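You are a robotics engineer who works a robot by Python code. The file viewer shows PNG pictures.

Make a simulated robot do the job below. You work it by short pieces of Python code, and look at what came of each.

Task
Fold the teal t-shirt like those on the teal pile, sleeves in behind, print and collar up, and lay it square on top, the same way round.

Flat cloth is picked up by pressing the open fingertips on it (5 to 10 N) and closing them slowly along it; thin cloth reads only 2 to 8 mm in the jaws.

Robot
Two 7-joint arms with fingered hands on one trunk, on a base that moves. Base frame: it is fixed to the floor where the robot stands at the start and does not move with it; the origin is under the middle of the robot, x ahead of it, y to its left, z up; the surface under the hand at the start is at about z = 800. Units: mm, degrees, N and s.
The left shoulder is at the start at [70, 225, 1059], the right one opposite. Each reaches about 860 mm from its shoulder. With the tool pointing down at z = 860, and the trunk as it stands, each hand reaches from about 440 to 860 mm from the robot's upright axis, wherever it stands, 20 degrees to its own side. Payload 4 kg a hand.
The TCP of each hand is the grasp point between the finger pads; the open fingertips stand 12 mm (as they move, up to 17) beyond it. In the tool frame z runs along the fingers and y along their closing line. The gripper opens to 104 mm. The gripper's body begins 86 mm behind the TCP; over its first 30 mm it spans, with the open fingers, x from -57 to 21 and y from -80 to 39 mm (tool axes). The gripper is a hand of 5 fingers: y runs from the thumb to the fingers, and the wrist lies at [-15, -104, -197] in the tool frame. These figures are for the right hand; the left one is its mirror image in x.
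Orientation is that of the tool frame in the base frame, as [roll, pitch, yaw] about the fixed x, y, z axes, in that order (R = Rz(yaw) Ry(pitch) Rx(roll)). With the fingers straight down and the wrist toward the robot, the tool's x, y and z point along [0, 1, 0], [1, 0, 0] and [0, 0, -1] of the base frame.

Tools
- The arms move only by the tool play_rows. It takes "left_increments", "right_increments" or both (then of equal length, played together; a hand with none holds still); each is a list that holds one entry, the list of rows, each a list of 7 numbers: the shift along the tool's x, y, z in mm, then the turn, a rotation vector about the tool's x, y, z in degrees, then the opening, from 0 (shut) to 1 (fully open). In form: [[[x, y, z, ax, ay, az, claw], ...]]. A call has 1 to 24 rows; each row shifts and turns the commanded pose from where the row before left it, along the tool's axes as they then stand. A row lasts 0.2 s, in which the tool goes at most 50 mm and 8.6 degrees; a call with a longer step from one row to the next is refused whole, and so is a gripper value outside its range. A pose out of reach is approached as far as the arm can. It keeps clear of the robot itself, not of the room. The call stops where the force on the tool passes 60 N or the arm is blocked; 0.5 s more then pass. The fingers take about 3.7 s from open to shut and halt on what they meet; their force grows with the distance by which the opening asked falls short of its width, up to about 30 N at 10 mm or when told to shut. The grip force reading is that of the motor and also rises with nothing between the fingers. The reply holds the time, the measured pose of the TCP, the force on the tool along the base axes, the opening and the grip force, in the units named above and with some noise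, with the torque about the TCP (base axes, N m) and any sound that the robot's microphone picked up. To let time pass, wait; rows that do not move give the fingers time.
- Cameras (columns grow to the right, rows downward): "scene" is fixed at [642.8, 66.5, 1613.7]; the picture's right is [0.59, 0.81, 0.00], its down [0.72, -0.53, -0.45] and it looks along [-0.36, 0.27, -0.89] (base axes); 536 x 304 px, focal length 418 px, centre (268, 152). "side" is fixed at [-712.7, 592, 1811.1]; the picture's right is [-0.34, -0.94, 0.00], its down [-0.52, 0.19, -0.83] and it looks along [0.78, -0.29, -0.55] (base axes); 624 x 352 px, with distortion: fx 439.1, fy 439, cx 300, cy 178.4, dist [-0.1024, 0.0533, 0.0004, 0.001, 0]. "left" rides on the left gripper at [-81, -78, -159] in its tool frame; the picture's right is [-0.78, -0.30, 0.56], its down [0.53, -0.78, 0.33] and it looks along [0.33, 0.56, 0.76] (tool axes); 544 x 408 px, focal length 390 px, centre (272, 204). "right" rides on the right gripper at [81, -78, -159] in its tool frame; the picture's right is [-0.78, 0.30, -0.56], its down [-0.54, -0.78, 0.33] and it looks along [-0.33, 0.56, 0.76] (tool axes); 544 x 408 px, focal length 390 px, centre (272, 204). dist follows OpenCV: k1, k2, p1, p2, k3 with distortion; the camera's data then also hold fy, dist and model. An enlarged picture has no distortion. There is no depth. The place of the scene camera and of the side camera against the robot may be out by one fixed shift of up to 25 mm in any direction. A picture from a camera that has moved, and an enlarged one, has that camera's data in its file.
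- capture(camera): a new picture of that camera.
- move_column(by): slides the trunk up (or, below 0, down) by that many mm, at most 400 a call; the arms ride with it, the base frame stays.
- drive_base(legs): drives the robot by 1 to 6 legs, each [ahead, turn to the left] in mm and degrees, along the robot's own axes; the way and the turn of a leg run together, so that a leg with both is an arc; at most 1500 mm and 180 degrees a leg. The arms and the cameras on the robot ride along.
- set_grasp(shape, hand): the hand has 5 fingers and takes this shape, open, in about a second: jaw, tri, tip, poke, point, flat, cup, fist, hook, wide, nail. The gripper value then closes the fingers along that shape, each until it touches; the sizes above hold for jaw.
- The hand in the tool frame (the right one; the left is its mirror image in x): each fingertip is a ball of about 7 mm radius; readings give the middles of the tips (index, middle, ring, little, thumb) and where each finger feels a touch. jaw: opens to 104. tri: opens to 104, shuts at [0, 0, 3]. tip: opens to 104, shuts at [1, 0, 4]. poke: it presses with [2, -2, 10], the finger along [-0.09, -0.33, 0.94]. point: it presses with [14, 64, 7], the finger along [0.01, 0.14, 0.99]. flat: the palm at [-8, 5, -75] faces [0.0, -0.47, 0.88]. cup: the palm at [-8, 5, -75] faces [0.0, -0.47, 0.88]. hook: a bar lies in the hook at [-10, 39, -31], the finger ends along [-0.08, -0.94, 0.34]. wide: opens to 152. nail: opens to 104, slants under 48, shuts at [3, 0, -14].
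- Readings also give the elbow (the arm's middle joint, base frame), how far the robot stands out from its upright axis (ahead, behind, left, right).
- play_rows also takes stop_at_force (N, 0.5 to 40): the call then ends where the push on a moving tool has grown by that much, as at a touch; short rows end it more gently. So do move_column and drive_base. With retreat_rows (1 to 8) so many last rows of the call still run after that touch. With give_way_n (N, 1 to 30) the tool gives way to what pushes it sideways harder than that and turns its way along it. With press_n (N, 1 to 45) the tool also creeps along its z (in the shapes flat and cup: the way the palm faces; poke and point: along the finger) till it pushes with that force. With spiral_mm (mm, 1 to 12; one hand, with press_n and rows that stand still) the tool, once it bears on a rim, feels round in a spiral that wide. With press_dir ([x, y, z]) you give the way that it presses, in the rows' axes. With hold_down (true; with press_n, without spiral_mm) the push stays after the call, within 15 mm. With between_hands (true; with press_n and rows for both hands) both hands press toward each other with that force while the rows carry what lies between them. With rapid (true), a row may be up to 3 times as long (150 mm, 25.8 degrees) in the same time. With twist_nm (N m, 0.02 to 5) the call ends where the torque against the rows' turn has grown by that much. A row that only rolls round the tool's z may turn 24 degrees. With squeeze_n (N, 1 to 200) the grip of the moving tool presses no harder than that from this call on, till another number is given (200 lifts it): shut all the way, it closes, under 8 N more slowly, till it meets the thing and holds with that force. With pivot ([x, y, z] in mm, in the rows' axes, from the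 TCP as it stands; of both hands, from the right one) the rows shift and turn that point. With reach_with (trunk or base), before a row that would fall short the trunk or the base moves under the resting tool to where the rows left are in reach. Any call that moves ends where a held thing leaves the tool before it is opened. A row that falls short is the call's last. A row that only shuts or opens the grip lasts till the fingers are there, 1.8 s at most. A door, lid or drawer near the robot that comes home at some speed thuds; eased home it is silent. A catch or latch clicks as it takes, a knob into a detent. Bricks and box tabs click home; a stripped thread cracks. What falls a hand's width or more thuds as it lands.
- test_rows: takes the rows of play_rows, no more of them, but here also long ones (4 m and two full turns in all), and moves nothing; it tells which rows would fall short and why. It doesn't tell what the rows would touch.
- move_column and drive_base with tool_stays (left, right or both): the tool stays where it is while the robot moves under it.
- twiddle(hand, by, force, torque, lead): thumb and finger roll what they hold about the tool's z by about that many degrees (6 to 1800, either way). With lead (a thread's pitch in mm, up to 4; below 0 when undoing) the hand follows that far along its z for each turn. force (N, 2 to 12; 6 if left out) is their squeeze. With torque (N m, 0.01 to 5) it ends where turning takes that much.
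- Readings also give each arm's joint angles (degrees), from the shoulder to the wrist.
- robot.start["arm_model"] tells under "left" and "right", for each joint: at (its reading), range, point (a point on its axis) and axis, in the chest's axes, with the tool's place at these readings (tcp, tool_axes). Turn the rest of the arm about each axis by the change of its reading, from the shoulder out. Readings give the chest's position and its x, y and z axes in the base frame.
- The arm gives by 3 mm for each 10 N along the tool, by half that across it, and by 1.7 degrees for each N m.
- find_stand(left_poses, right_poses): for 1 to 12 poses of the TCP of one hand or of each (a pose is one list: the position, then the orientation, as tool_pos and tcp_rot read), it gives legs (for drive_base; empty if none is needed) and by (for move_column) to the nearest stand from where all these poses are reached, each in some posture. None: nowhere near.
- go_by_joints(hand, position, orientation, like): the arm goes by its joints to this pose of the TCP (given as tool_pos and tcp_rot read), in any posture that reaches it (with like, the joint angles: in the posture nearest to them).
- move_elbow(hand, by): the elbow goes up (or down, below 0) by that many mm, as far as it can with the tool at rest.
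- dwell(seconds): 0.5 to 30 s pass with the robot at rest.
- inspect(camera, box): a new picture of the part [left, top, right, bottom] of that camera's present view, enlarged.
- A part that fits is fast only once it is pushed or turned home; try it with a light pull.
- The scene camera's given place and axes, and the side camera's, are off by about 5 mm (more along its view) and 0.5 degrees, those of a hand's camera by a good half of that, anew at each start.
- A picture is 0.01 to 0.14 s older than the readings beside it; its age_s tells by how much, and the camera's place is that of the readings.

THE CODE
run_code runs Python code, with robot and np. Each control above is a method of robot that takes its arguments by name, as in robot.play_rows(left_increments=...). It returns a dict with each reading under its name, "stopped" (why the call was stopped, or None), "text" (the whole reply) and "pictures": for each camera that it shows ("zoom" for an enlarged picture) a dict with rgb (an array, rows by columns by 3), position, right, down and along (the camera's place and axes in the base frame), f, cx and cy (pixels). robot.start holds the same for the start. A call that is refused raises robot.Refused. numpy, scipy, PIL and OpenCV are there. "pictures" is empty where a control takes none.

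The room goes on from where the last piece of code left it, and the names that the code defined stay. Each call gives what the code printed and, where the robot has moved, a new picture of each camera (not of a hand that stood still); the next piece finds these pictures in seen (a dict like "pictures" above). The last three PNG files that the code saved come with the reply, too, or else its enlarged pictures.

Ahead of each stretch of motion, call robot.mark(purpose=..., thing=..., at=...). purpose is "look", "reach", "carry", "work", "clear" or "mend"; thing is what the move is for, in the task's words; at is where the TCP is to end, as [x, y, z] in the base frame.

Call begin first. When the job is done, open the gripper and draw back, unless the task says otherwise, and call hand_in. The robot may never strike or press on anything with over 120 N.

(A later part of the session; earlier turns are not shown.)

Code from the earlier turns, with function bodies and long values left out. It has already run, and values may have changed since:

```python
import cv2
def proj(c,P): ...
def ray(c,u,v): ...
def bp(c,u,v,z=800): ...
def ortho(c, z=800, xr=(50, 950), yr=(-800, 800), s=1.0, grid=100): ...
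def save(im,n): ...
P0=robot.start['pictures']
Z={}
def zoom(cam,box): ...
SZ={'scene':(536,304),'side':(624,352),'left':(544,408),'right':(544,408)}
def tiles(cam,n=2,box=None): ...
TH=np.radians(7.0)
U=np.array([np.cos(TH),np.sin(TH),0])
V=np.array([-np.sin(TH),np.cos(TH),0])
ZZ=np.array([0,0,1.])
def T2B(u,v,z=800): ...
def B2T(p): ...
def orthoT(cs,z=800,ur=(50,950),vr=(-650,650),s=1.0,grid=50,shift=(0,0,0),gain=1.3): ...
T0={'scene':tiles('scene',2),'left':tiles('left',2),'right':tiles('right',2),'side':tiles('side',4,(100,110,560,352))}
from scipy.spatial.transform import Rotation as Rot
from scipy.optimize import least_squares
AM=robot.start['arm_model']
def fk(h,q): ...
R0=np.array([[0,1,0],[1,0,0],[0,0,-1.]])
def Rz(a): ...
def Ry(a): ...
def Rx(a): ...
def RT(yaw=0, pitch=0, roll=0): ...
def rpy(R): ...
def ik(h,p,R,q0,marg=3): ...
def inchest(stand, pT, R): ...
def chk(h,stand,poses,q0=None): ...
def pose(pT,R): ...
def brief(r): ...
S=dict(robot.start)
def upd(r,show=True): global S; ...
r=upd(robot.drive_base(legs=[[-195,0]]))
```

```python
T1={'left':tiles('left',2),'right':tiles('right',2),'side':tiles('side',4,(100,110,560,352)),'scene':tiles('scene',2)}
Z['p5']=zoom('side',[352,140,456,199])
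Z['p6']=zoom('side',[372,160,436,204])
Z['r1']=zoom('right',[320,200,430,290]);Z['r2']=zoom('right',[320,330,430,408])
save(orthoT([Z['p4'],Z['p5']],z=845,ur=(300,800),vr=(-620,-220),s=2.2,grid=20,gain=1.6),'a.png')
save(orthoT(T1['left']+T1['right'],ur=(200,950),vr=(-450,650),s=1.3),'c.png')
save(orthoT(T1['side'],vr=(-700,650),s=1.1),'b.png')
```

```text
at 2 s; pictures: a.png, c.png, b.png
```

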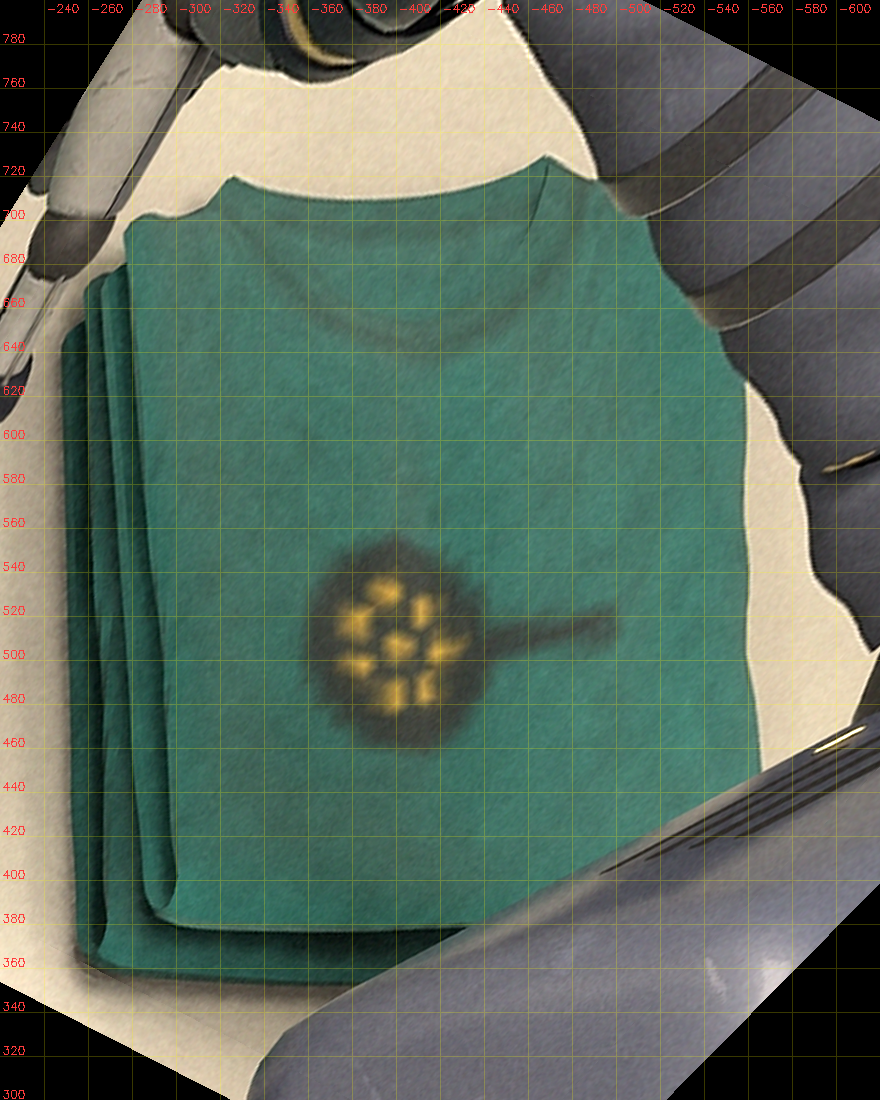

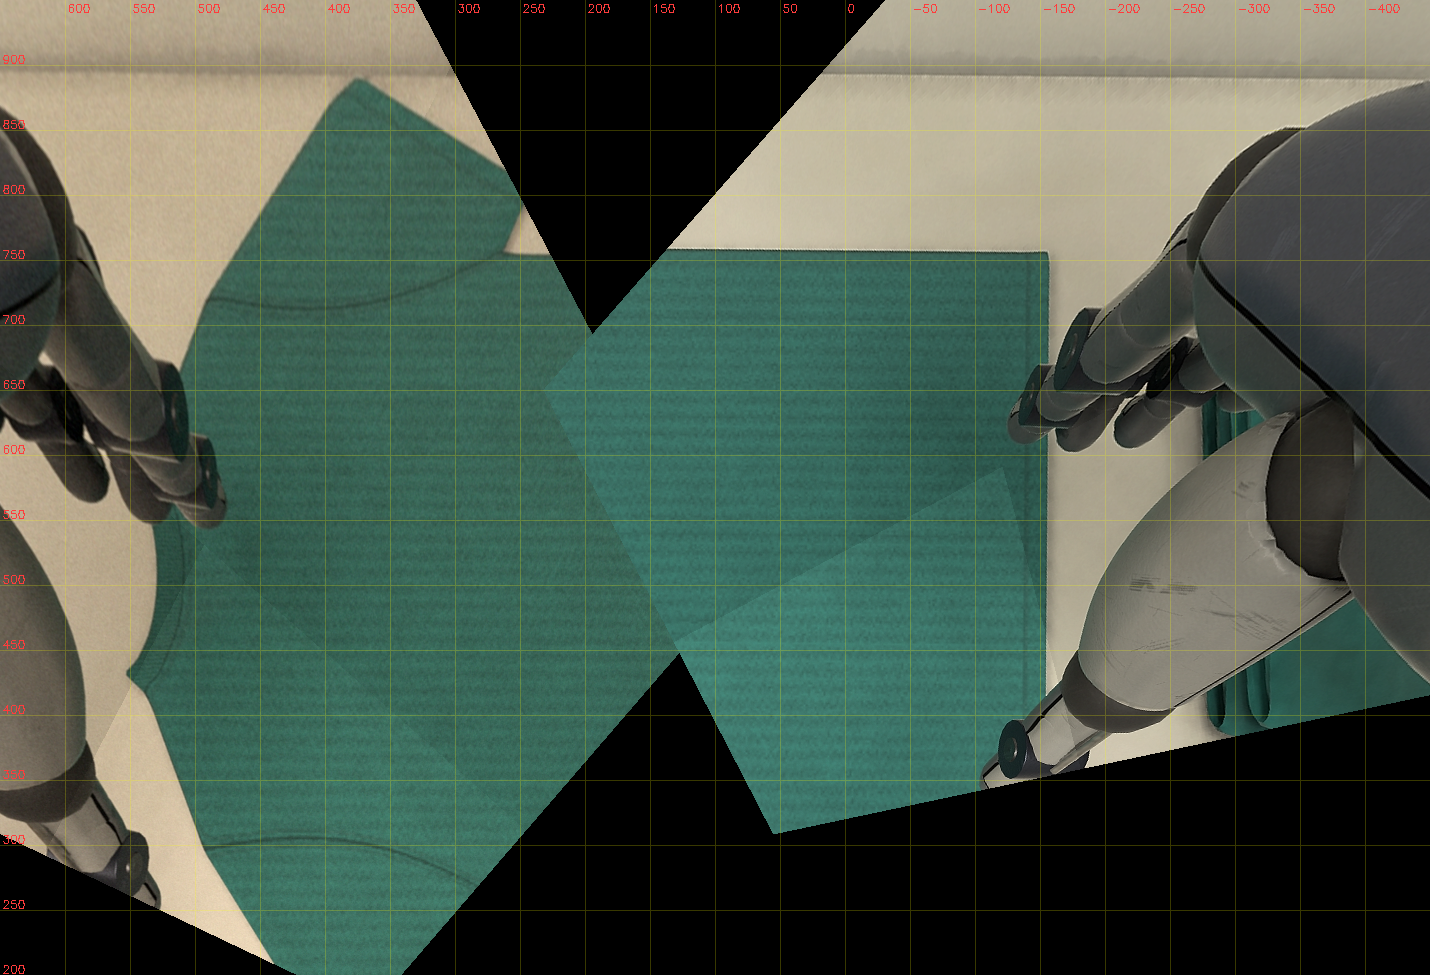

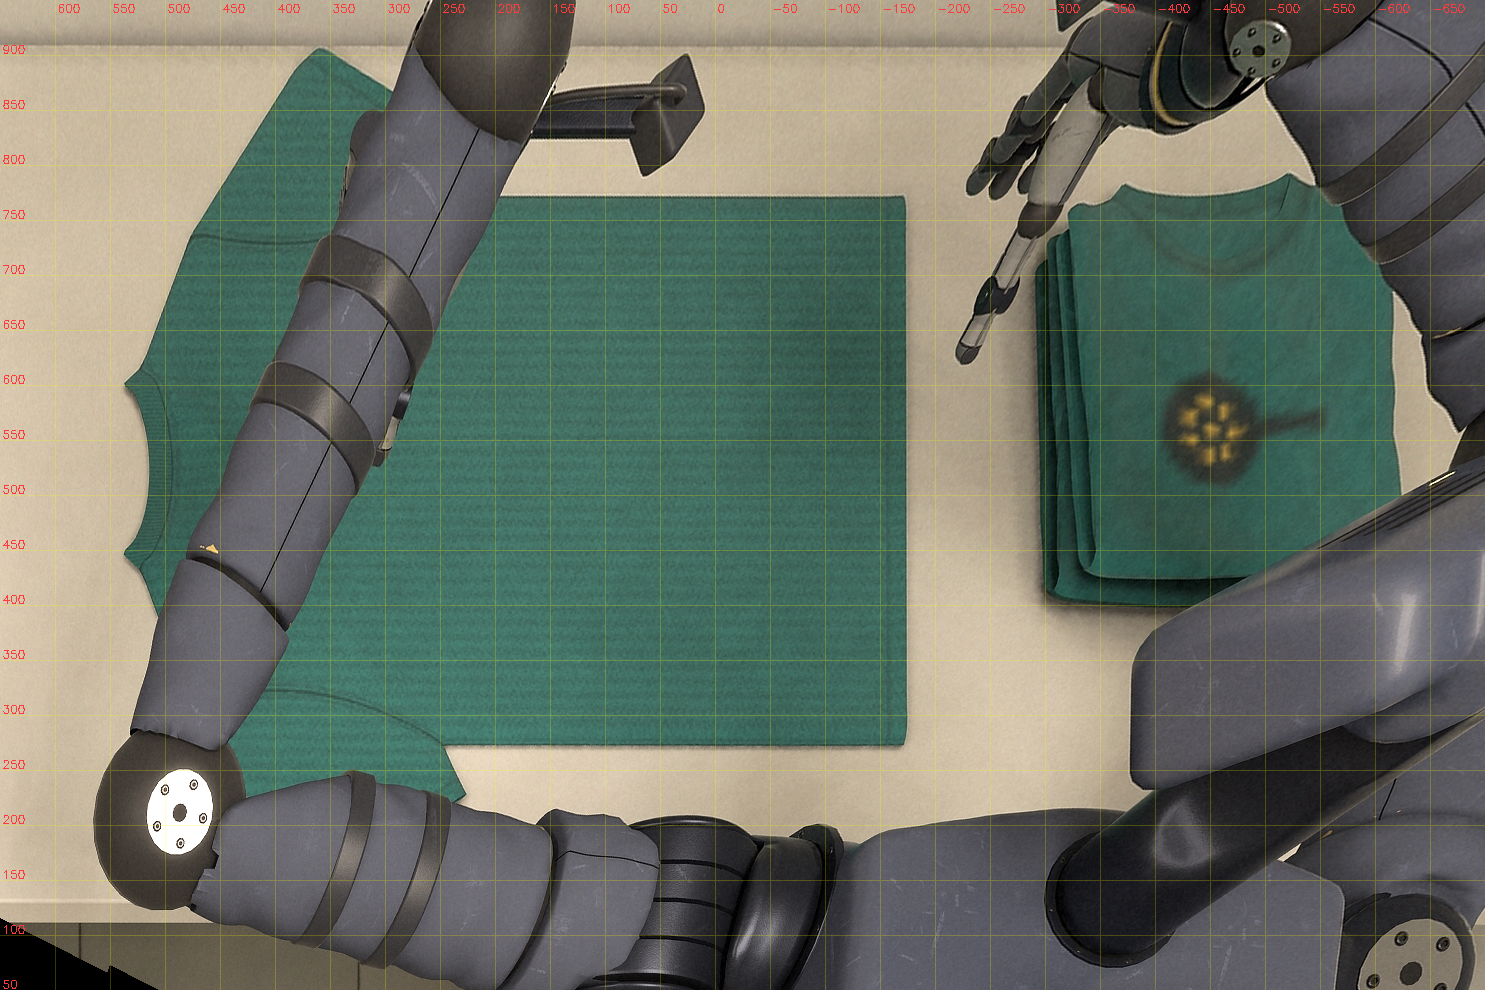

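```python
from scipy.spatial.transform import Slerp
from scipy.interpolate import PchipInterpolator, CubicSpline
def cur(h):
    return np.array(S[h+'_tool_pos'],float),Rot.from_euler('xyz',S[h+'_tcp_rot'],degrees=True).as_matrix()
OP={'left':1.0,'right':1.0}
def torows(h,seq,start=None):
    p,R=cur(h) if start is None else start;rows=[]
    for q,Q,o in seq:
        rows.append([*map(float,R.T@(q-p)),*map(float,np.degrees(Rot.from_matrix(R.T@Q).as_rotvec())),float(np.clip(o,0,1))]);p,R=q,Q
    return rows
def path(h,wps,n,ease=0.6,start=None,ts=None,o0=None):
    # wps: list of (pT,R,open); smooth path from the present pose
    p,R=cur(h) if start is None else start
    Ps=[p]+[T2B(*w[0]) for w in wps];Rs=[R]+[w[1] for w in wps];Os=[OP[h] if o0 is None else o0]+[w[2] for w in wps]
    if ts is None:
        d=[max(np.linalg.norm(Ps[i+1]-Ps[i]),5.5*np.degrees(Rot.from_matrix(Rs[i].T@Rs[i+1]).magnitude()),1e-3) for i in range(len(wps))]
        ts=np.r_[0,np.cumsum(d)]/sum(d)
    ts=np.array(ts,float);ts[-1]=1
    x=np.arange(1,n+1)/n;s=(1-ease)*x+ease*(0.5-0.5*np.cos(np.pi*x));s=np.clip(s,0,1)
    P=PchipInterpolator(ts,np.array(Ps))(s);Q=Slerp(ts,Rot.from_matrix(np.array(Rs)))(s).as_matrix();O=np.interp(s,ts,Os)
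    return list(zip(P,Q,O))
def mk(L=None,Rr=None):
    a={}
    if L is not None:a['left_increments']=[torows('left',L)]
    if Rr is not None:a['right_increments']=[torows('right',Rr)]
    return a
def mx(a):
    for k,v in a.items():
        v=np.array(v[0]);print(k,len(v),'max step',np.round(np.linalg.norm(v[:,:3],axis=1).max(),1),np.round(np.linalg.norm(v[:,3:6],axis=1).max(),1))
def play(L=None,Rr=None,show=True,**kw):
    r=robot.play_rows(**mk(L,Rr),**kw)
    if L is not None:OP['left']=L[-1][2]
    if Rr is not None:OP['right']=Rr[-1][2]
    return upd(r,show)
def test(L=None,Rr=None):
    r=robot.test_rows(**mk(L,Rr));print(r['text']);return r
def W(wps): return [(T2B(*w[0]),w[1],w[2]) for w in wps]
test(W([((185,355,900),RT(),.6),((185,355,815),RT(),.6),((260,355,930),RT(),0),((371,355,980),RT(),0),((480,355,930),RT(),0),((560,355,835),RT(),0),((620,355,835),RT(),0)]),
     W([((300,-130,900),RT(),.6),((300,-130,815),RT(),.6),((330,-130,860),RT(),0),((371,-130,890),RT(),0),((410,-130,870),RT(),0),((450,-130,835),RT(),0),((510,-130,835),RT(),0)]))
```

```text
left hand would fall short: row 1, 2 (row 1: joint 4 at its end (1 is at the shoulder); short by 15.0 mm and 1.0 degrees; another posture of the arm reaches the last pose; with reach_with the robot looks for a place from which the rows are in reach)
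left fingertips at the last pose, as now bent (base frame): [[631.0, 429.0, 831.0], [630.0, 446.0, 830.0], [629.0, 463.0, 834.0], [624.0, 477.0, 853.0], [514.0, 421.0, 832.0]]
right fingertips at the last pose, as now bent (base frame): [[580.0, -54.0, 831.0], [583.0, -71.0, 830.0], [585.0, -88.0, 834.0], [585.0, -103.0, 853.0], [464.0, -74.0, 832.0]]
at 2 s; pictures: scene, side
```

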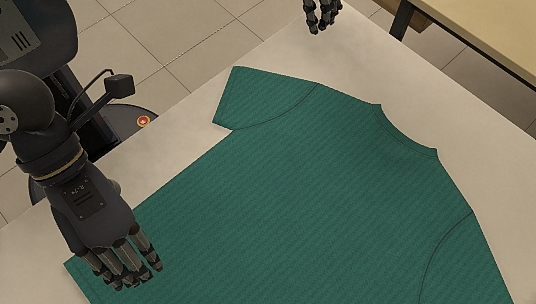

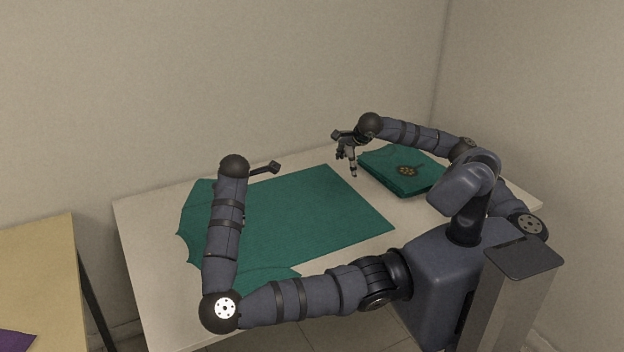

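```python
c=P0['side']
for uv in [(388,293),(357,250),(367,200),(386,215)]:
    d=ray(c,*uv);p=c['position']+T2B(-15,19,0)
    print(uv,[np.round(p+d*(y-p[1])/d[1]).tolist() for y in (110,130,150)])
c=P0['scene']
for uv in [(5,175),(60,163),(118,118),(110,60)]:
    d=ray(c,*uv);p=c['position']+np.array([0,0,-20])
    print(uv,[np.round(p+d*(x-p[0])/d[0]).tolist() for x in (60,90,120)])
```

```text
(388, 293) [[-55.0, 110.0, 903.0], [-82.0, 130.0, 939.0], [-109.0, 150.0, 976.0]]
(357, 250) [[134.0, 110.0, 896.0], [99.0, 130.0, 932.0], [65.0, 150.0, 969.0]]
(367, 200) [[107.0, 110.0, 1103.0], [74.0, 130.0, 1131.0], [40.0, 150.0, 1160.0]]
(386, 215) [[7.0, 110.0, 1125.0], [-22.0, 130.0, 1153.0], [-52.0, 150.0, 1180.0]]
(5, 175) [[60.0, -159.0, 828.0], [90.0, -147.0, 867.0], [120.0, -136.0, 906.0]]
(60, 163) [[60.0, -68.0, 771.0], [90.0, -61.0, 813.0], [120.0, -55.0, 856.0]]
(118, 118) [[60.0, 85.0, 810.0], [90.0, 84.0, 850.0], [120.0, 83.0, 890.0]]
(110, 60) [[60.0, 128.0, 975.0], [90.0, 125.0, 1007.0], [120.0, 121.0, 1039.0]]
at 2 s; pictures: none, as the robot has not moved
```

```python
r=upd(robot.move_column(by=130,tool_stays='both'))
test(W([((185,355,860),RT(),.6),((185,355,815),RT(),.6),((260,355,930),RT(),0),((371,355,980),RT(),0),((480,355,930),RT(),0),((560,355,835),RT(),0),((610,355,835),RT(),0)]),
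     W([((300,-130,860),RT(),.6),((300,-130,815),RT(),.6),((330,-130,860),RT(),0),((371,-130,890),RT(),0),((410,-130,870),RT(),0),((450,-130,835),RT(),0),((510,-130,835),RT(),0)]))
```

```text
t 4.4 stopped None
left T [ 277.   412.  1070.3] ypr [-6.7 -0.   0. ] F [-0.5, -0.8, 0.4] gap 103.7 grip 0.0 q [6.0, 64.0, 30.0, 122.0, 69.0, -99.0, 17.0]
right T [ 396.9  -14.8 1029.4] ypr [-6.7 -0.   0. ] F [-1.6, -2.0, -1.4] gap 103.7 grip 0.2 q [90.0, 13.0, -83.0, 90.0, -126.0, 87.0, -105.0]
base T [-194.1   22.6] -6.7 chest z 1187.1
every row is in reach
left fingertips at the last pose, as now bent (base frame): [[620.0, 428.0, 833.0], [619.0, 445.0, 832.0], [618.0, 462.0, 836.0], [613.0, 476.0, 855.0], [504.0, 420.0, 834.0]]
right fingertips at the last pose, as now bent (base frame): [[578.0, -54.0, 833.0], [581.0, -71.0, 832.0], [584.0, -88.0, 836.0], [583.0, -103.0, 855.0], [463.0, -74.0, 834.0]]
at 4 s; pictures: scene, side
```

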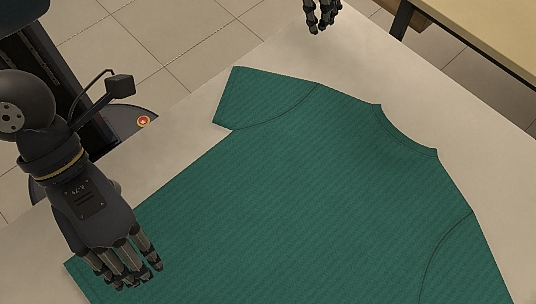

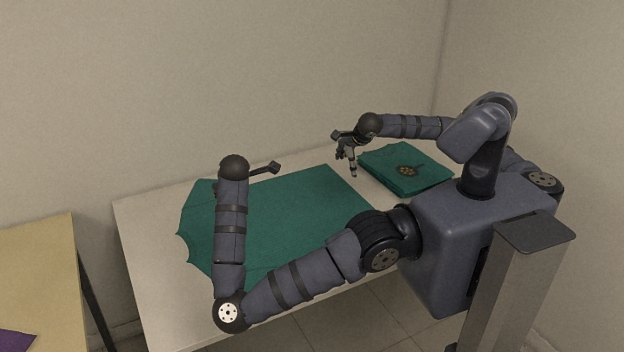

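```python
Z['p7']=zoom('side',[354,138,462,199])
save(orthoT([Z['p7']],z=840,ur=(300,800),vr=(-620,-220),s=2.2,grid=20,gain=1.6),'a.png')
robot.mark(purpose='reach',thing='near sleeve and hem corner of the teal t-shirt',at=T2B(187,358,815).tolist())
L=path('left',[((195,362,890),RT(),.58),((187,358,838),RT(),.55)],11)
Rr=path('right',[((312,-120,885),RT(),.58),((305,-128,838),RT(),.55)],11)
mx(mk(L,Rr))
r=play(L,Rr)
print(S['left_fingertips'],S['right_fingertips'])
```

```text
left_increments 11 max step 31.1 1.0
right_increments 11 max step 29.7 1.0
t 6.9 stopped None
left T [187.9 357.7 837.7] ypr [-0.3  0.1  0. ] F [-0.3, 1.0, 0.0] gap 56.5 grip 0.0 q [-30.0, 27.0, 28.0, 137.0, 33.0, -76.0, 9.0]
right T [ 304.7 -128.2  838.1] ypr [ 0.1 -0.  -0. ] F [-0.2, -1.3, -2.0] gap 56.7 grip 0.0 q [71.0, 38.0, -96.0, 113.0, -148.0, 70.0, -99.0]
base T [-194.1   22.6] -6.7 chest z 1187.2
[[-5.7, 35.7, 4.1], [10.6, 36.2, 4.0], [27.4, 37.5, 0.5], [42.7, 38.8, -12.1], [-0.2, -35.8, 2.9]] [[6.2, 36.6, 4.1], [-10.9, 34.2, 3.7], [-27.5, 36.8, 0.9], [-42.7, 38.5, -11.3], [-0.5, -35.8, 3.0]]
at 7 s; pictures: scene, right, left, side, a.png
```

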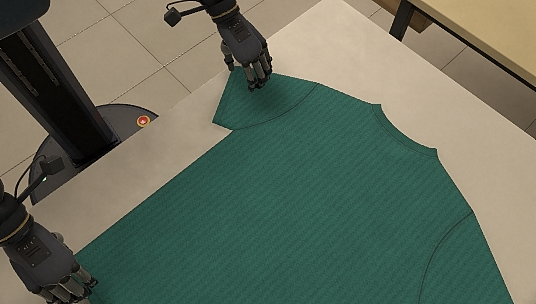

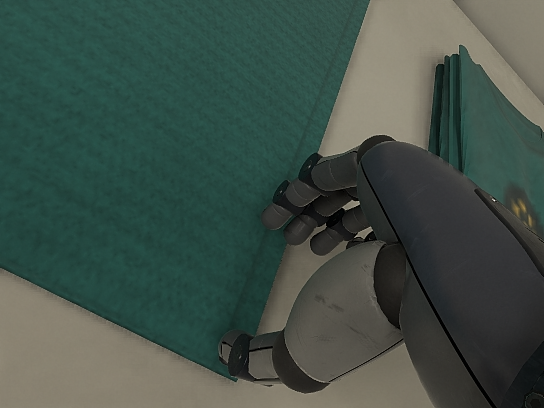

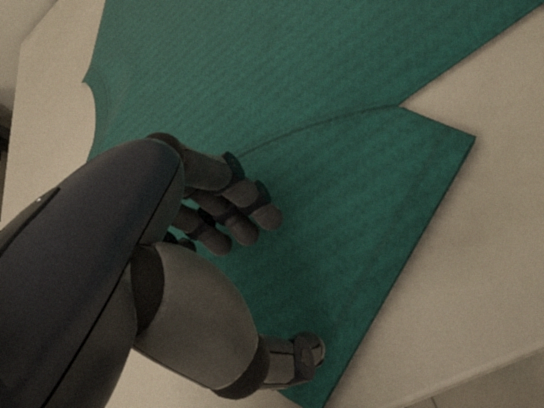

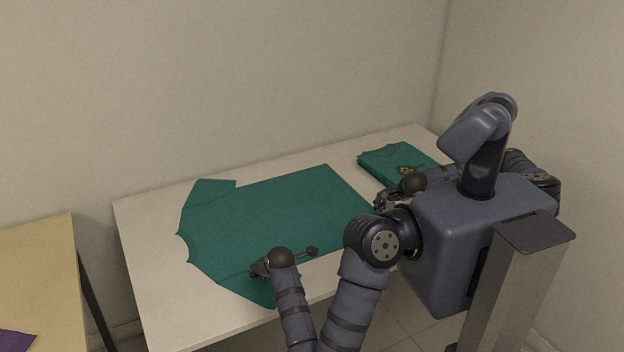

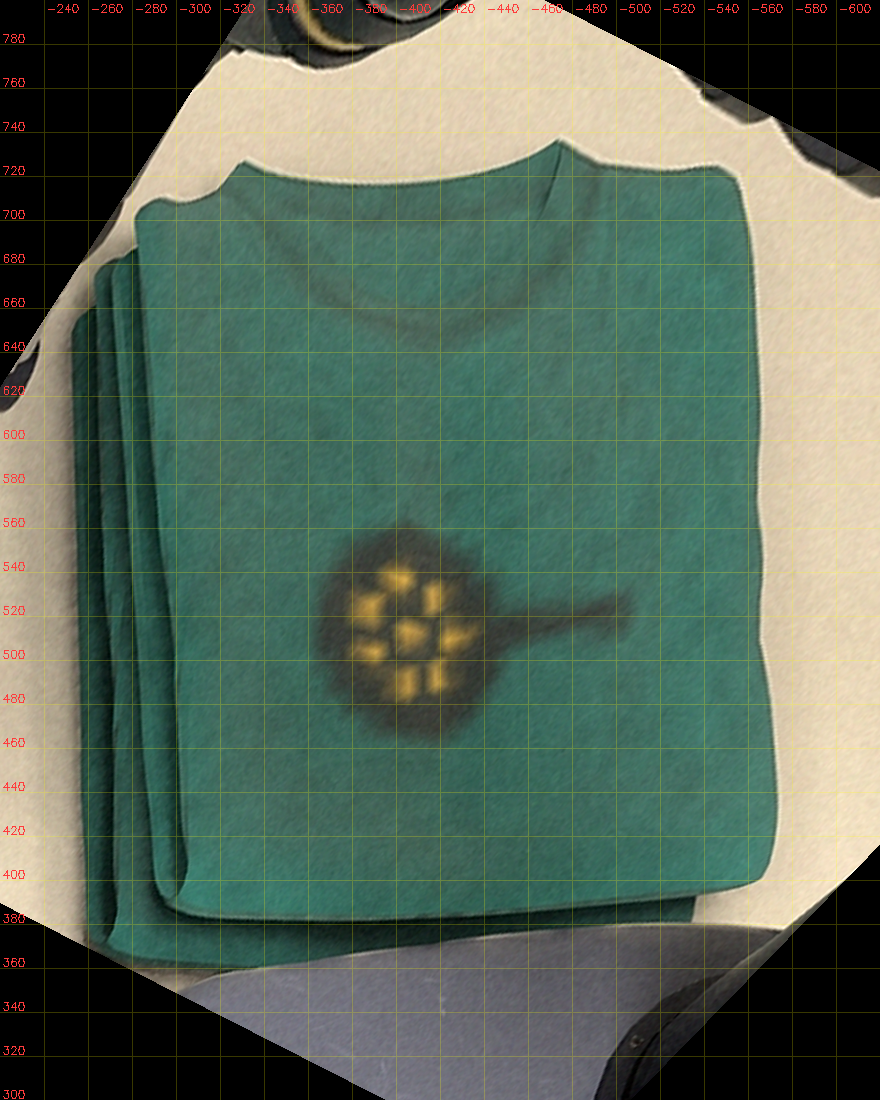

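```python
def tipsT(h):
    p,R=cur(h);return B2T(np.array(S[h+'_fingertips'])@R.T+p)
def draw(im,pts,ur,vr,s,col=(255,0,255)):
    for q in pts: cv2.circle(im,(int((vr[1]-q[1])*s),int((ur[1]-q[0])*s)),int(7*s),col,1)
    return im
C2={k:v for k,v in seen.items()}
ur,vr=(100,600),(150,600)
a=draw(orthoT(seen['left'],z=802,ur=ur,vr=vr,s=1.6),tipsT('left'),ur,vr,1.6)
ur,vr=(230,730),(-400,50)
b=draw(orthoT(seen['right'],z=802,ur=ur,vr=vr,s=1.6),tipsT('right'),ur,vr,1.6)
save(np.hstack([a,b]),'a.png')
```

```text
at 7 s; pictures: a.png
```

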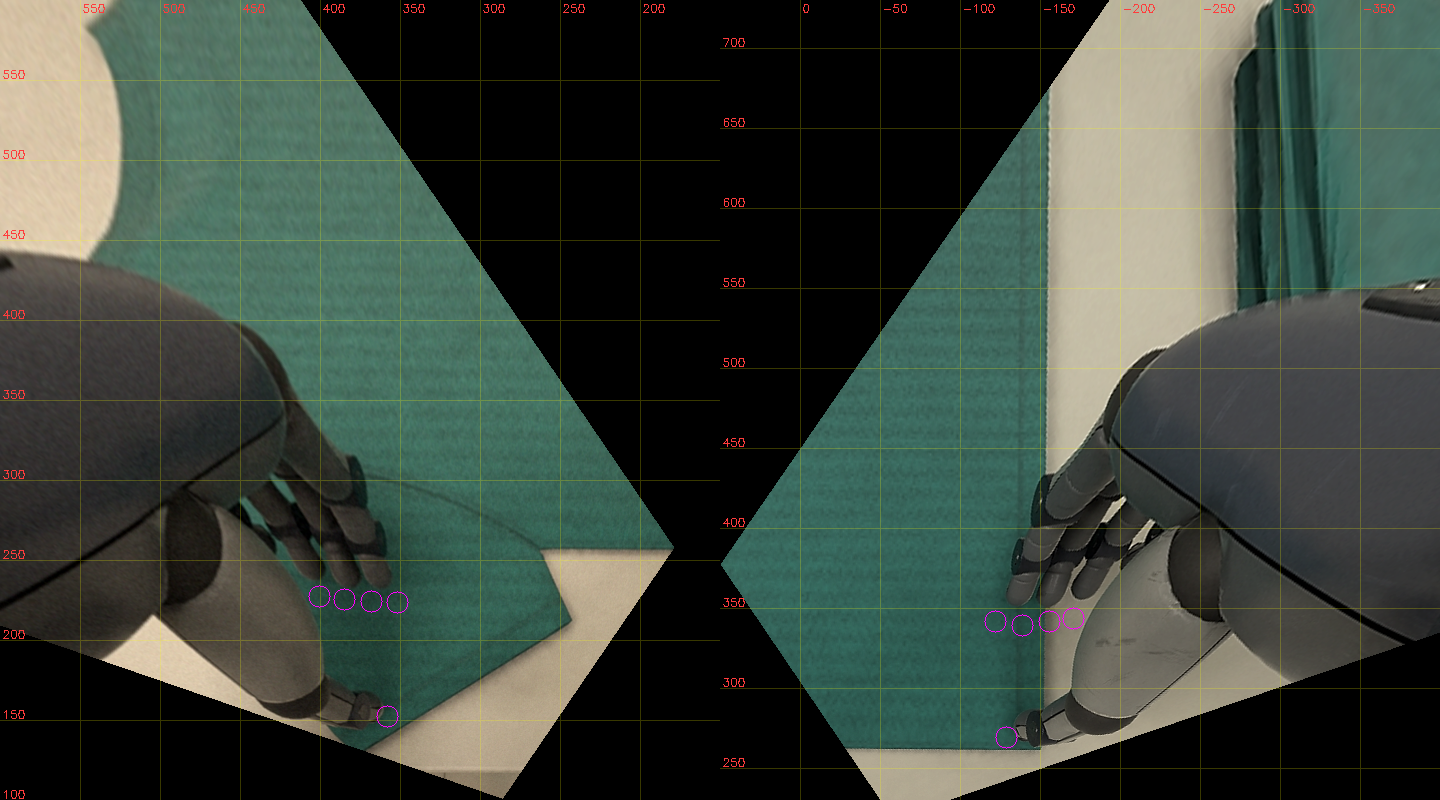

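```python
L=path('left',[((190,359,819),RT(),.55)],3)
Rr=path('right',[((308,-127,819),RT(),.55)],3)
r=play(L,Rr,show=False)
still=lambda n,o:[[[0,0,0,0,0,0,o]]*n]
r=upd(robot.play_rows(left_increments=still(4,.55),right_increments=still(4,.55),press_n=7))
print(r['text'])
```

```text
t 9.2 stopped None
left T [190. 359. 813.] ypr [0.3 0.4 0.1] F [0.6, 0.3, 9.2] gap 56.9 grip 0.1 q [-30.0, 25.0, 25.0, 134.0, 30.0, -72.0, 8.0]
right T [ 308.5 -126.9  813.2] ypr [0.2 0.4 0.1] F [0.6, -0.4, 9.7] gap 57.1 grip 0.1 q [68.0, 37.0, -97.0, 110.0, -151.0, 68.0, -99.0]
base T [-194.1   22.6] -6.7 chest z 1187.3
time: 9.2
left_tool_pos: [144.8, 379.5, 813.0]
left_tcp_rot: [179.6, -0.1, 97.3]
left_ft_force: [0.6, 0.3, 9.2]
left_mean force: [0.34, 0.58, 3.95]
left_ft_torque: [-0.18, 0.21, 0.14]
left_finger_gap: 56.9
left_grasp_force: 0.1
left_shape: jaw
left_fingertips: [[-6.4, 34.5, 3.7], [11.4, 35.4, 3.8], [27.4, 37.5, 0.5], [42.7, 38.8, -12.1], [-0.7, -37.0, 3.3]]
left_joint angles: [-30.2, 25.4, 25.2, 133.6, 30.4, -72.0, 8.0]
left_elbow: [-259.0, 374.0, 924.0]
right_tool_pos: [321.7, -88.4, 813.2]
right_tcp_rot: [179.6, -0.1, 97.2]
right_ft_force: [0.6, -0.4, 9.7]
right_mean force: [0.0, -0.24, 3.59]
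right_ft_torque: [-0.09, 0.1, 0.2]
right_finger_gap: 57.1
right_grasp_force: 0.1
right_shape: jaw
right_fingertips: [[6.2, 36.6, 4.1], [-10.6, 35.1, 3.3], [-27.5, 36.8, 0.9], [-42.7, 38.5, -11.3], [-0.5, -35.8, 3.0]]
right_joint angles: [68.5, 36.7, -97.2, 109.5, -151.3, 67.7, -98.6]
right_elbow: [133.0, -405.0, 1084.0]
left joints allow a turn about the tool's z of: [230.0, -100.0]
right joints allow a turn about the tool's z of: [310.0, -50.0]
trunk travel left (down, up): [-684.0, 256.0]
robot x, y, heading: [-195.4, -1.2, 0.3]
stands out: [590.0, 270.0, 450.0, 470.0]
chest position: [-196.8, -1.1, 1187.3]
chest axes: [[1.0, 0.0049, 0.0016], [-0.0049, 1.0, 0.0006], [-0.0016, -0.0006, 1.0]]
at 9 s; pictures: scene, right, left, side
```

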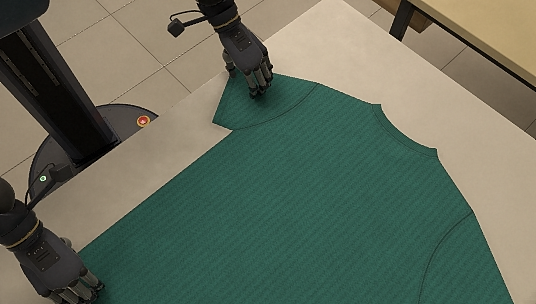

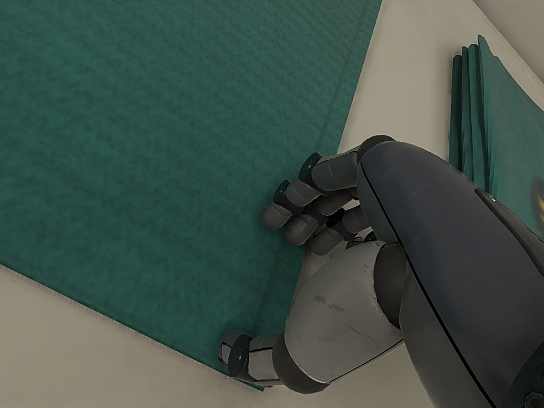

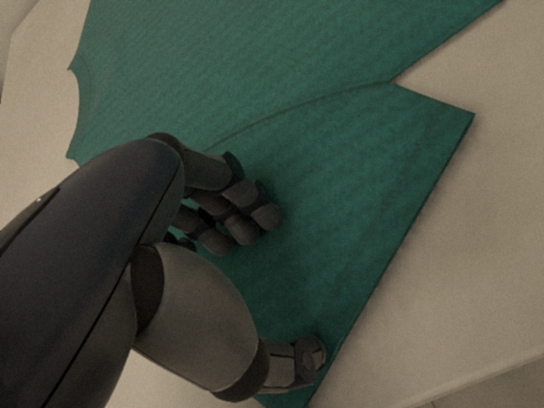

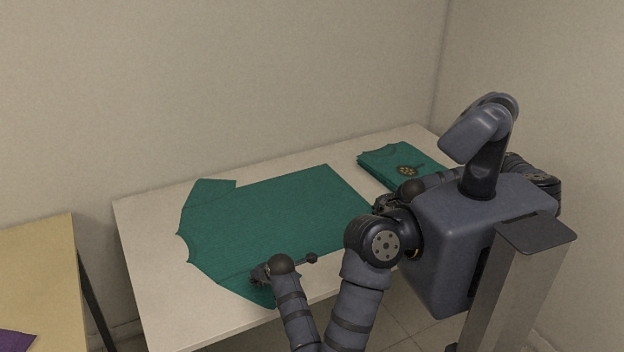

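```python
def closerows(o0,sgn,n=14,extra=3,frac=1.0):
    # sgn=+1: fingers stay put, -1: thumb stays put
    os_=np.linspace(o0,0,n+1)[1:];d=sgn*frac*(o0*104-4)/2/n
    return [[[0,float(d),0,0,0,0,float(o)] for o in os_]+[[0,0,0,0,0,0,0]]*extra]
r=upd(robot.play_rows(left_increments=closerows(.55,1,extra=2),right_increments=closerows(.55,1,extra=2),press_n=7))
OP['left']=OP['right']=0
print(r['text'])
```

```text
t 12.9 stopped None
left T [215.6 358.9 812.6] ypr [ 0.2  0.5 -0.2] F [-1.1, -0.8, 9.5] gap 6.3 grip 30.0 q [-25.0, 27.0, 23.0, 130.0, 30.0, -73.0, 9.0]
right T [ 334.7 -127.3  813. ] ypr [ 0.1  0.6 -0. ] F [-3.9, -2.2, 7.7] gap 9.7 grip 30.1 q [69.0, 35.0, -97.0, 104.0, -149.0, 65.0, -101.0]
base T [-194.1   22.6] -6.7 chest z 1187.2
time: 12.9
left_tool_pos: [170.3, 382.5, 812.6]
left_tcp_rot: [179.5, 0.2, 97.2]
left_ft_force: [-1.1, -0.8, 9.5]
left_mean force: [-0.4, 1.18, 7.24]
left_ft_torque: [-0.19, -0.04, -0.1]
left_finger_gap: 6.3
left_grasp_force: 30.0
left_shape: jaw
left_fingertips: [[-7.1, 10.7, 3.9], [11.3, 8.7, 3.5], [27.0, 6.2, 0.4], [42.3, 7.8, -12.2], [-1.3, 1.2, -2.3]]
left_joint angles: [-24.8, 27.3, 22.7, 130.0, 30.1, -73.2, 8.8]
left_elbow: [-232.0, 382.0, 917.0]
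right_tool_pos: [347.7, -85.6, 813.0]
right_tcp_rot: [179.4, 0.0, 97.1]
right_ft_force: [-3.9, -2.2, 7.7]
right_mean force: [-3.96, -1.72, 8.15]
right_ft_torque: [0.1, -0.49, -0.06]
right_finger_gap: 9.7
right_grasp_force: 30.1
right_shape: jaw
right_fingertips: [[7.2, 13.6, 3.0], [-10.9, 12.2, 2.9], [-26.9, 9.5, 1.5], [-43.0, 10.6, -11.9], [1.9, -2.5, 0.3]]
right_joint angles: [69.4, 34.7, -96.6, 104.0, -149.1, 65.1, -101.2]
right_elbow: [141.0, -395.0, 1086.0]
left joints allow a turn about the tool's z of: [220.0, -110.0]
right joints allow a turn about the tool's z of: [330.0, -50.0]
trunk travel left (down, up): [-684.0, 256.0]
robot x, y, heading: [-195.4, -1.2, 0.3]
stands out: [600.0, 270.0, 460.0, 460.0]
chest position: [-197.3, -1.1, 1187.2]
chest axes: [[1.0, 0.0049, 0.0021], [-0.0049, 1.0, 0.0006], [-0.0021, -0.0006, 1.0]]
at 13 s; pictures: scene, right, left, side
```

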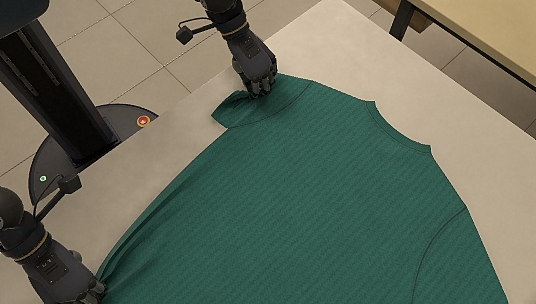

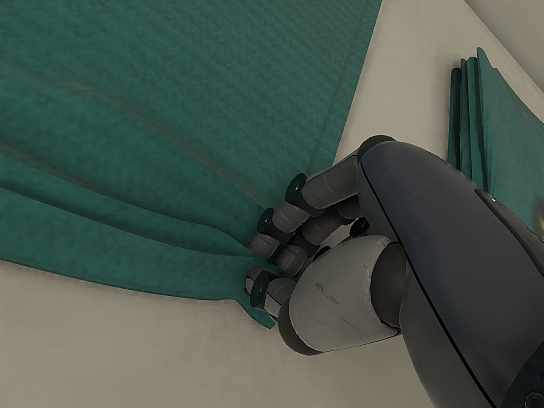

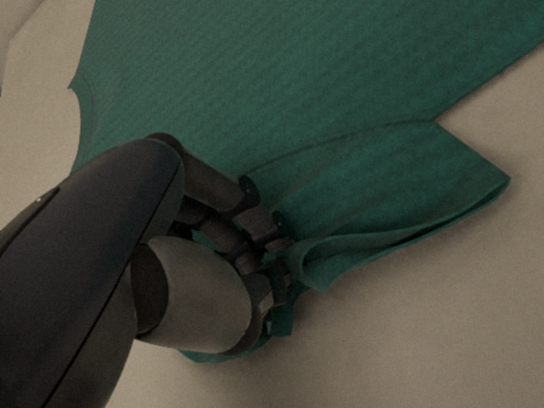

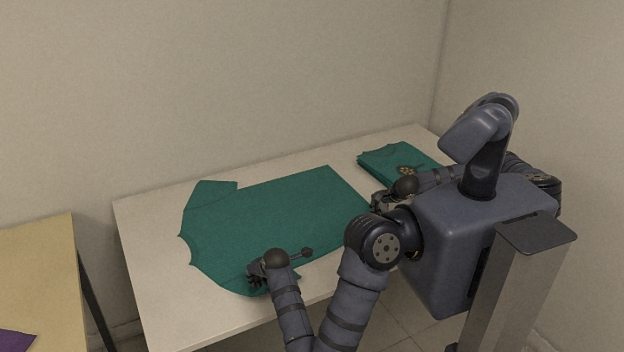

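```python
# calibrate the fixed cameras on the flat shirt (hand-camera coordinates as truth)
def refine(c0,pairs):
    # pairs: (uv measured in ortho at z=800 with told camera) -> true uv ; fit shift + small rotation
    px=[proj(c0,T2B(a[0],a[1],800))[0] for a,b in pairs]
    def f(x):
        c=adj(c0,x);return np.r_[np.concatenate([B2T(bp(c,*p,z=802))[:2]-b for p,(a,b) in zip(px,pairs)]),x[:3]/15,x[3:]/0.5]
    s=least_squares(f,np.zeros(6));print(np.round(s.x,2),np.round(s.fun[:-6],1));return s.x
def adj(c,x):
    c=dict(c);R=Rot.from_rotvec(np.radians(x[3:])).as_matrix()
    c['position']=np.asarray(c['position'])+x[:3]
    for k in('right','down','along'):c[k]=R@np.asarray(c[k])
    return c
CAL={}
CAL['scene']=refine(P0['scene'],[((593,544),(587,550)),((433,545),(431,551)),((731,481),(720,490)),((293,483),(297,492)),((252,248),(258,262)),((203,229),(212,243)),((117,369),(129,378))])
CAL['side']=refine(P0['side'],[((601,537),(587,550)),((446,537),(431,551)),((735,476),(720,490)),((310,475),(297,492)),((273,247),(258,262)),((228,227),(212,243)),((142,364),(129,378)),((771,-173),(757,-155)),((273,-173),(260,-153)),((906,360),(889,376))])
def view(cam,n=2,box=None):
    t=tiles(cam,n,box)
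    return [adj(c,CAL[cam]) for c in t] if cam in CAL else t
def overview(name='a.png',ur=(100,900),vr=(-250,620),s=0.9,z=802):
    a=orthoT(view('scene',2),z=z,ur=ur,vr=vr,s=s);b=orthoT(view('side',3,(150,130,470,320)),z=z,ur=ur,vr=vr,s=s)
    save(np.hstack([a,b]),name)
overview()
zl=zoom('left',[180,180,400,380]);zr=zoom('right',[160,170,380,370])
save(np.hstack([zl['rgb'],zr['rgb']]),'b.png')
```

```text
[-12.23  16.26 -27.71   0.5   -0.18   0.12] [-0.4  0.7  0.8 -0.1  0.4 -0.  -0.1 -2.   0.7  0.1 -0.3  0.6 -1.   0.7]
[-12.26  10.14  -7.95   0.04  -0.17   0.06] [-1.2  1.2  0.2  0.  -0.4  0.6 -1.3 -2.6  1.1  1.   2.3  0.1 -0.4  1.1
 -1.1  0.3 -0.6 -1.   1.5 -0.7]
at 14 s; pictures: a.png, b.png
```

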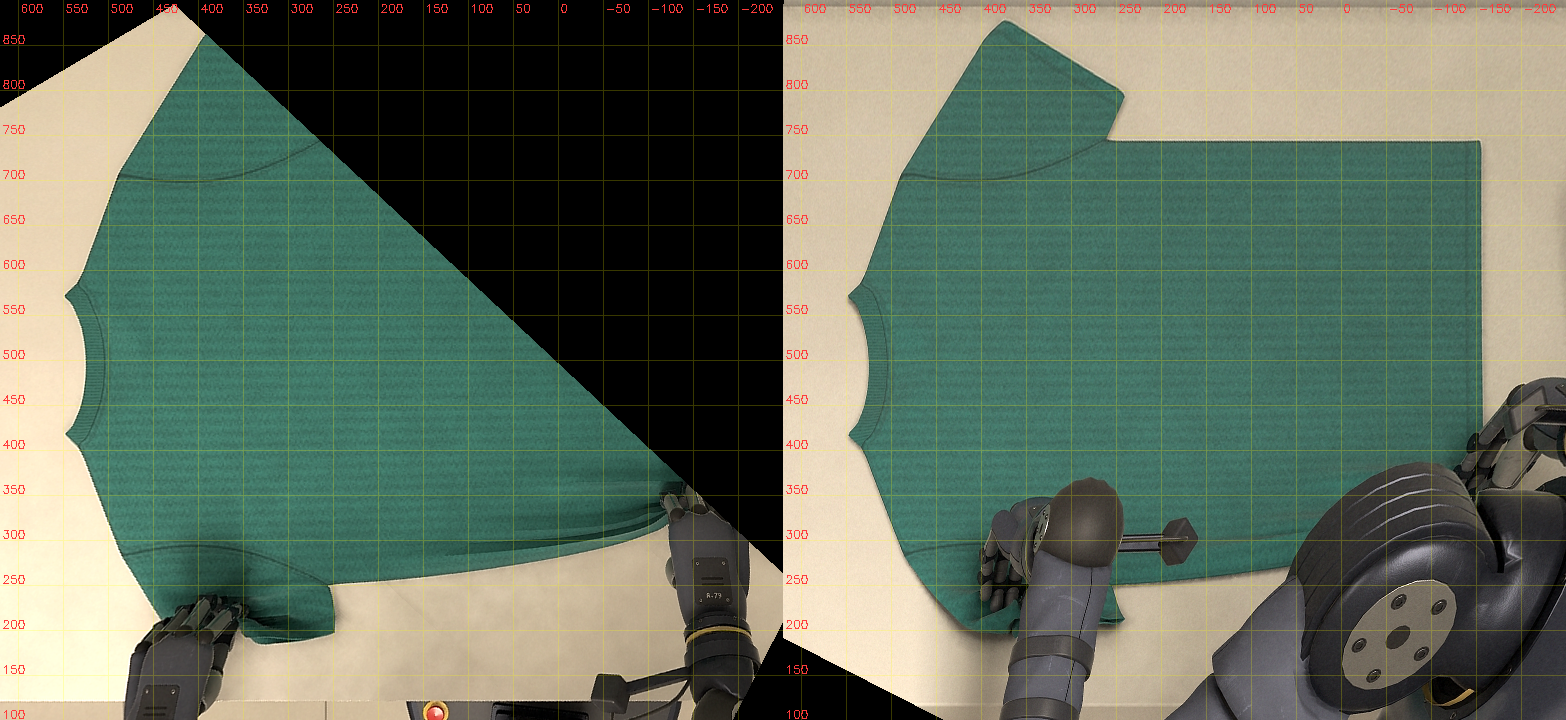

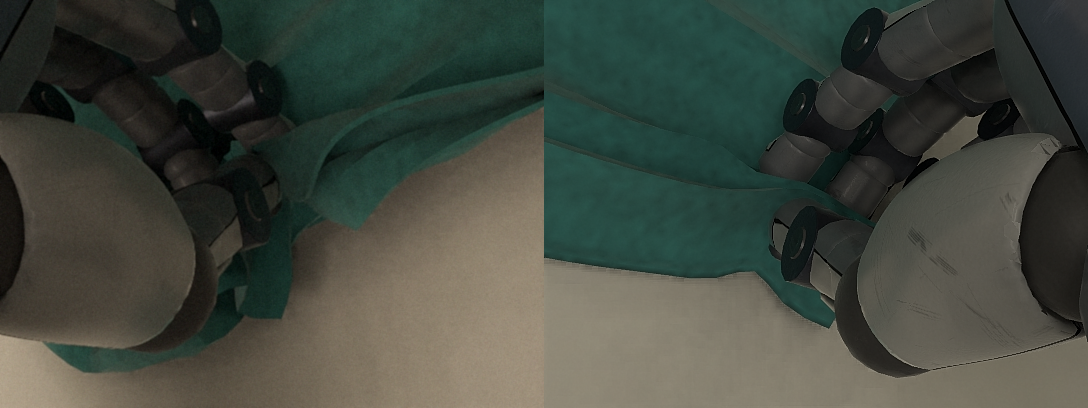

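```python
robot.mark(purpose='mend',thing='pinch of the near sleeve and hem corner, too deep',at=T2B(280,-127,825).tolist())
n=12
rows=[[0,-30/n,0,0,0,0,float(o)] for o in np.linspace(.08,.62,n+1)[1:]]+[[0,0,0,0,0,0,.62]]
r=upd(robot.play_rows(left_increments=[rows],right_increments=[rows],press_n=5))
OP['left']=OP['right']=.62
print(S['left_fingertips'],S['right_fingertips'])
ur,vr=(100,400),(200,500)
a=draw(orthoT(r['pictures']['left'] if 'left' in r['pictures'] else robot.capture(camera='left')['pictures']['left'],z=802,ur=ur,vr=vr,s=2.2),tipsT('left'),ur,vr,2.2)
ur,vr=(200,500),(-250,50)
b=draw(orthoT(r['pictures']['right'] if 'right' in r['pictures'] else robot.capture(camera='right')['pictures']['right'],z=802,ur=ur,vr=vr,s=2.2),tipsT('right'),ur,vr,2.2)
save(np.hstack([a,b]),'b.png');overview()
```

```text
t 16.9 stopped None
left T [185.9 359.  812.7] ypr [0.2 0.3 0.1] F [0.5, -0.4, 9.5] gap 67.0 grip 10.7 q [-31.0, 25.0, 26.0, 134.0, 30.0, -72.0, 8.0]
right T [ 305.1 -126.9  812.7] ypr [0.2 0.7 0. ] F [-0.6, -0.6, 4.7] gap 68.8 grip 0.1 q [68.0, 37.0, -97.0, 110.0, -152.0, 68.0, -98.0]
base T [-194.2   22.6] -6.7 chest z 1187.2
[[-5.3, 43.4, 3.7], [10.5, 38.9, 3.3], [27.7, 38.4, 0.3], [42.5, 38.0, -11.6], [0.4, -39.9, 2.8]] [[6.3, 41.0, 3.5], [-10.9, 39.9, 2.0], [-27.8, 38.8, -0.5], [-42.0, 41.4, -12.3], [0.3, -44.6, 2.9]]
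at 20 s; pictures: scene, right, left, side, b.png, a.png
```

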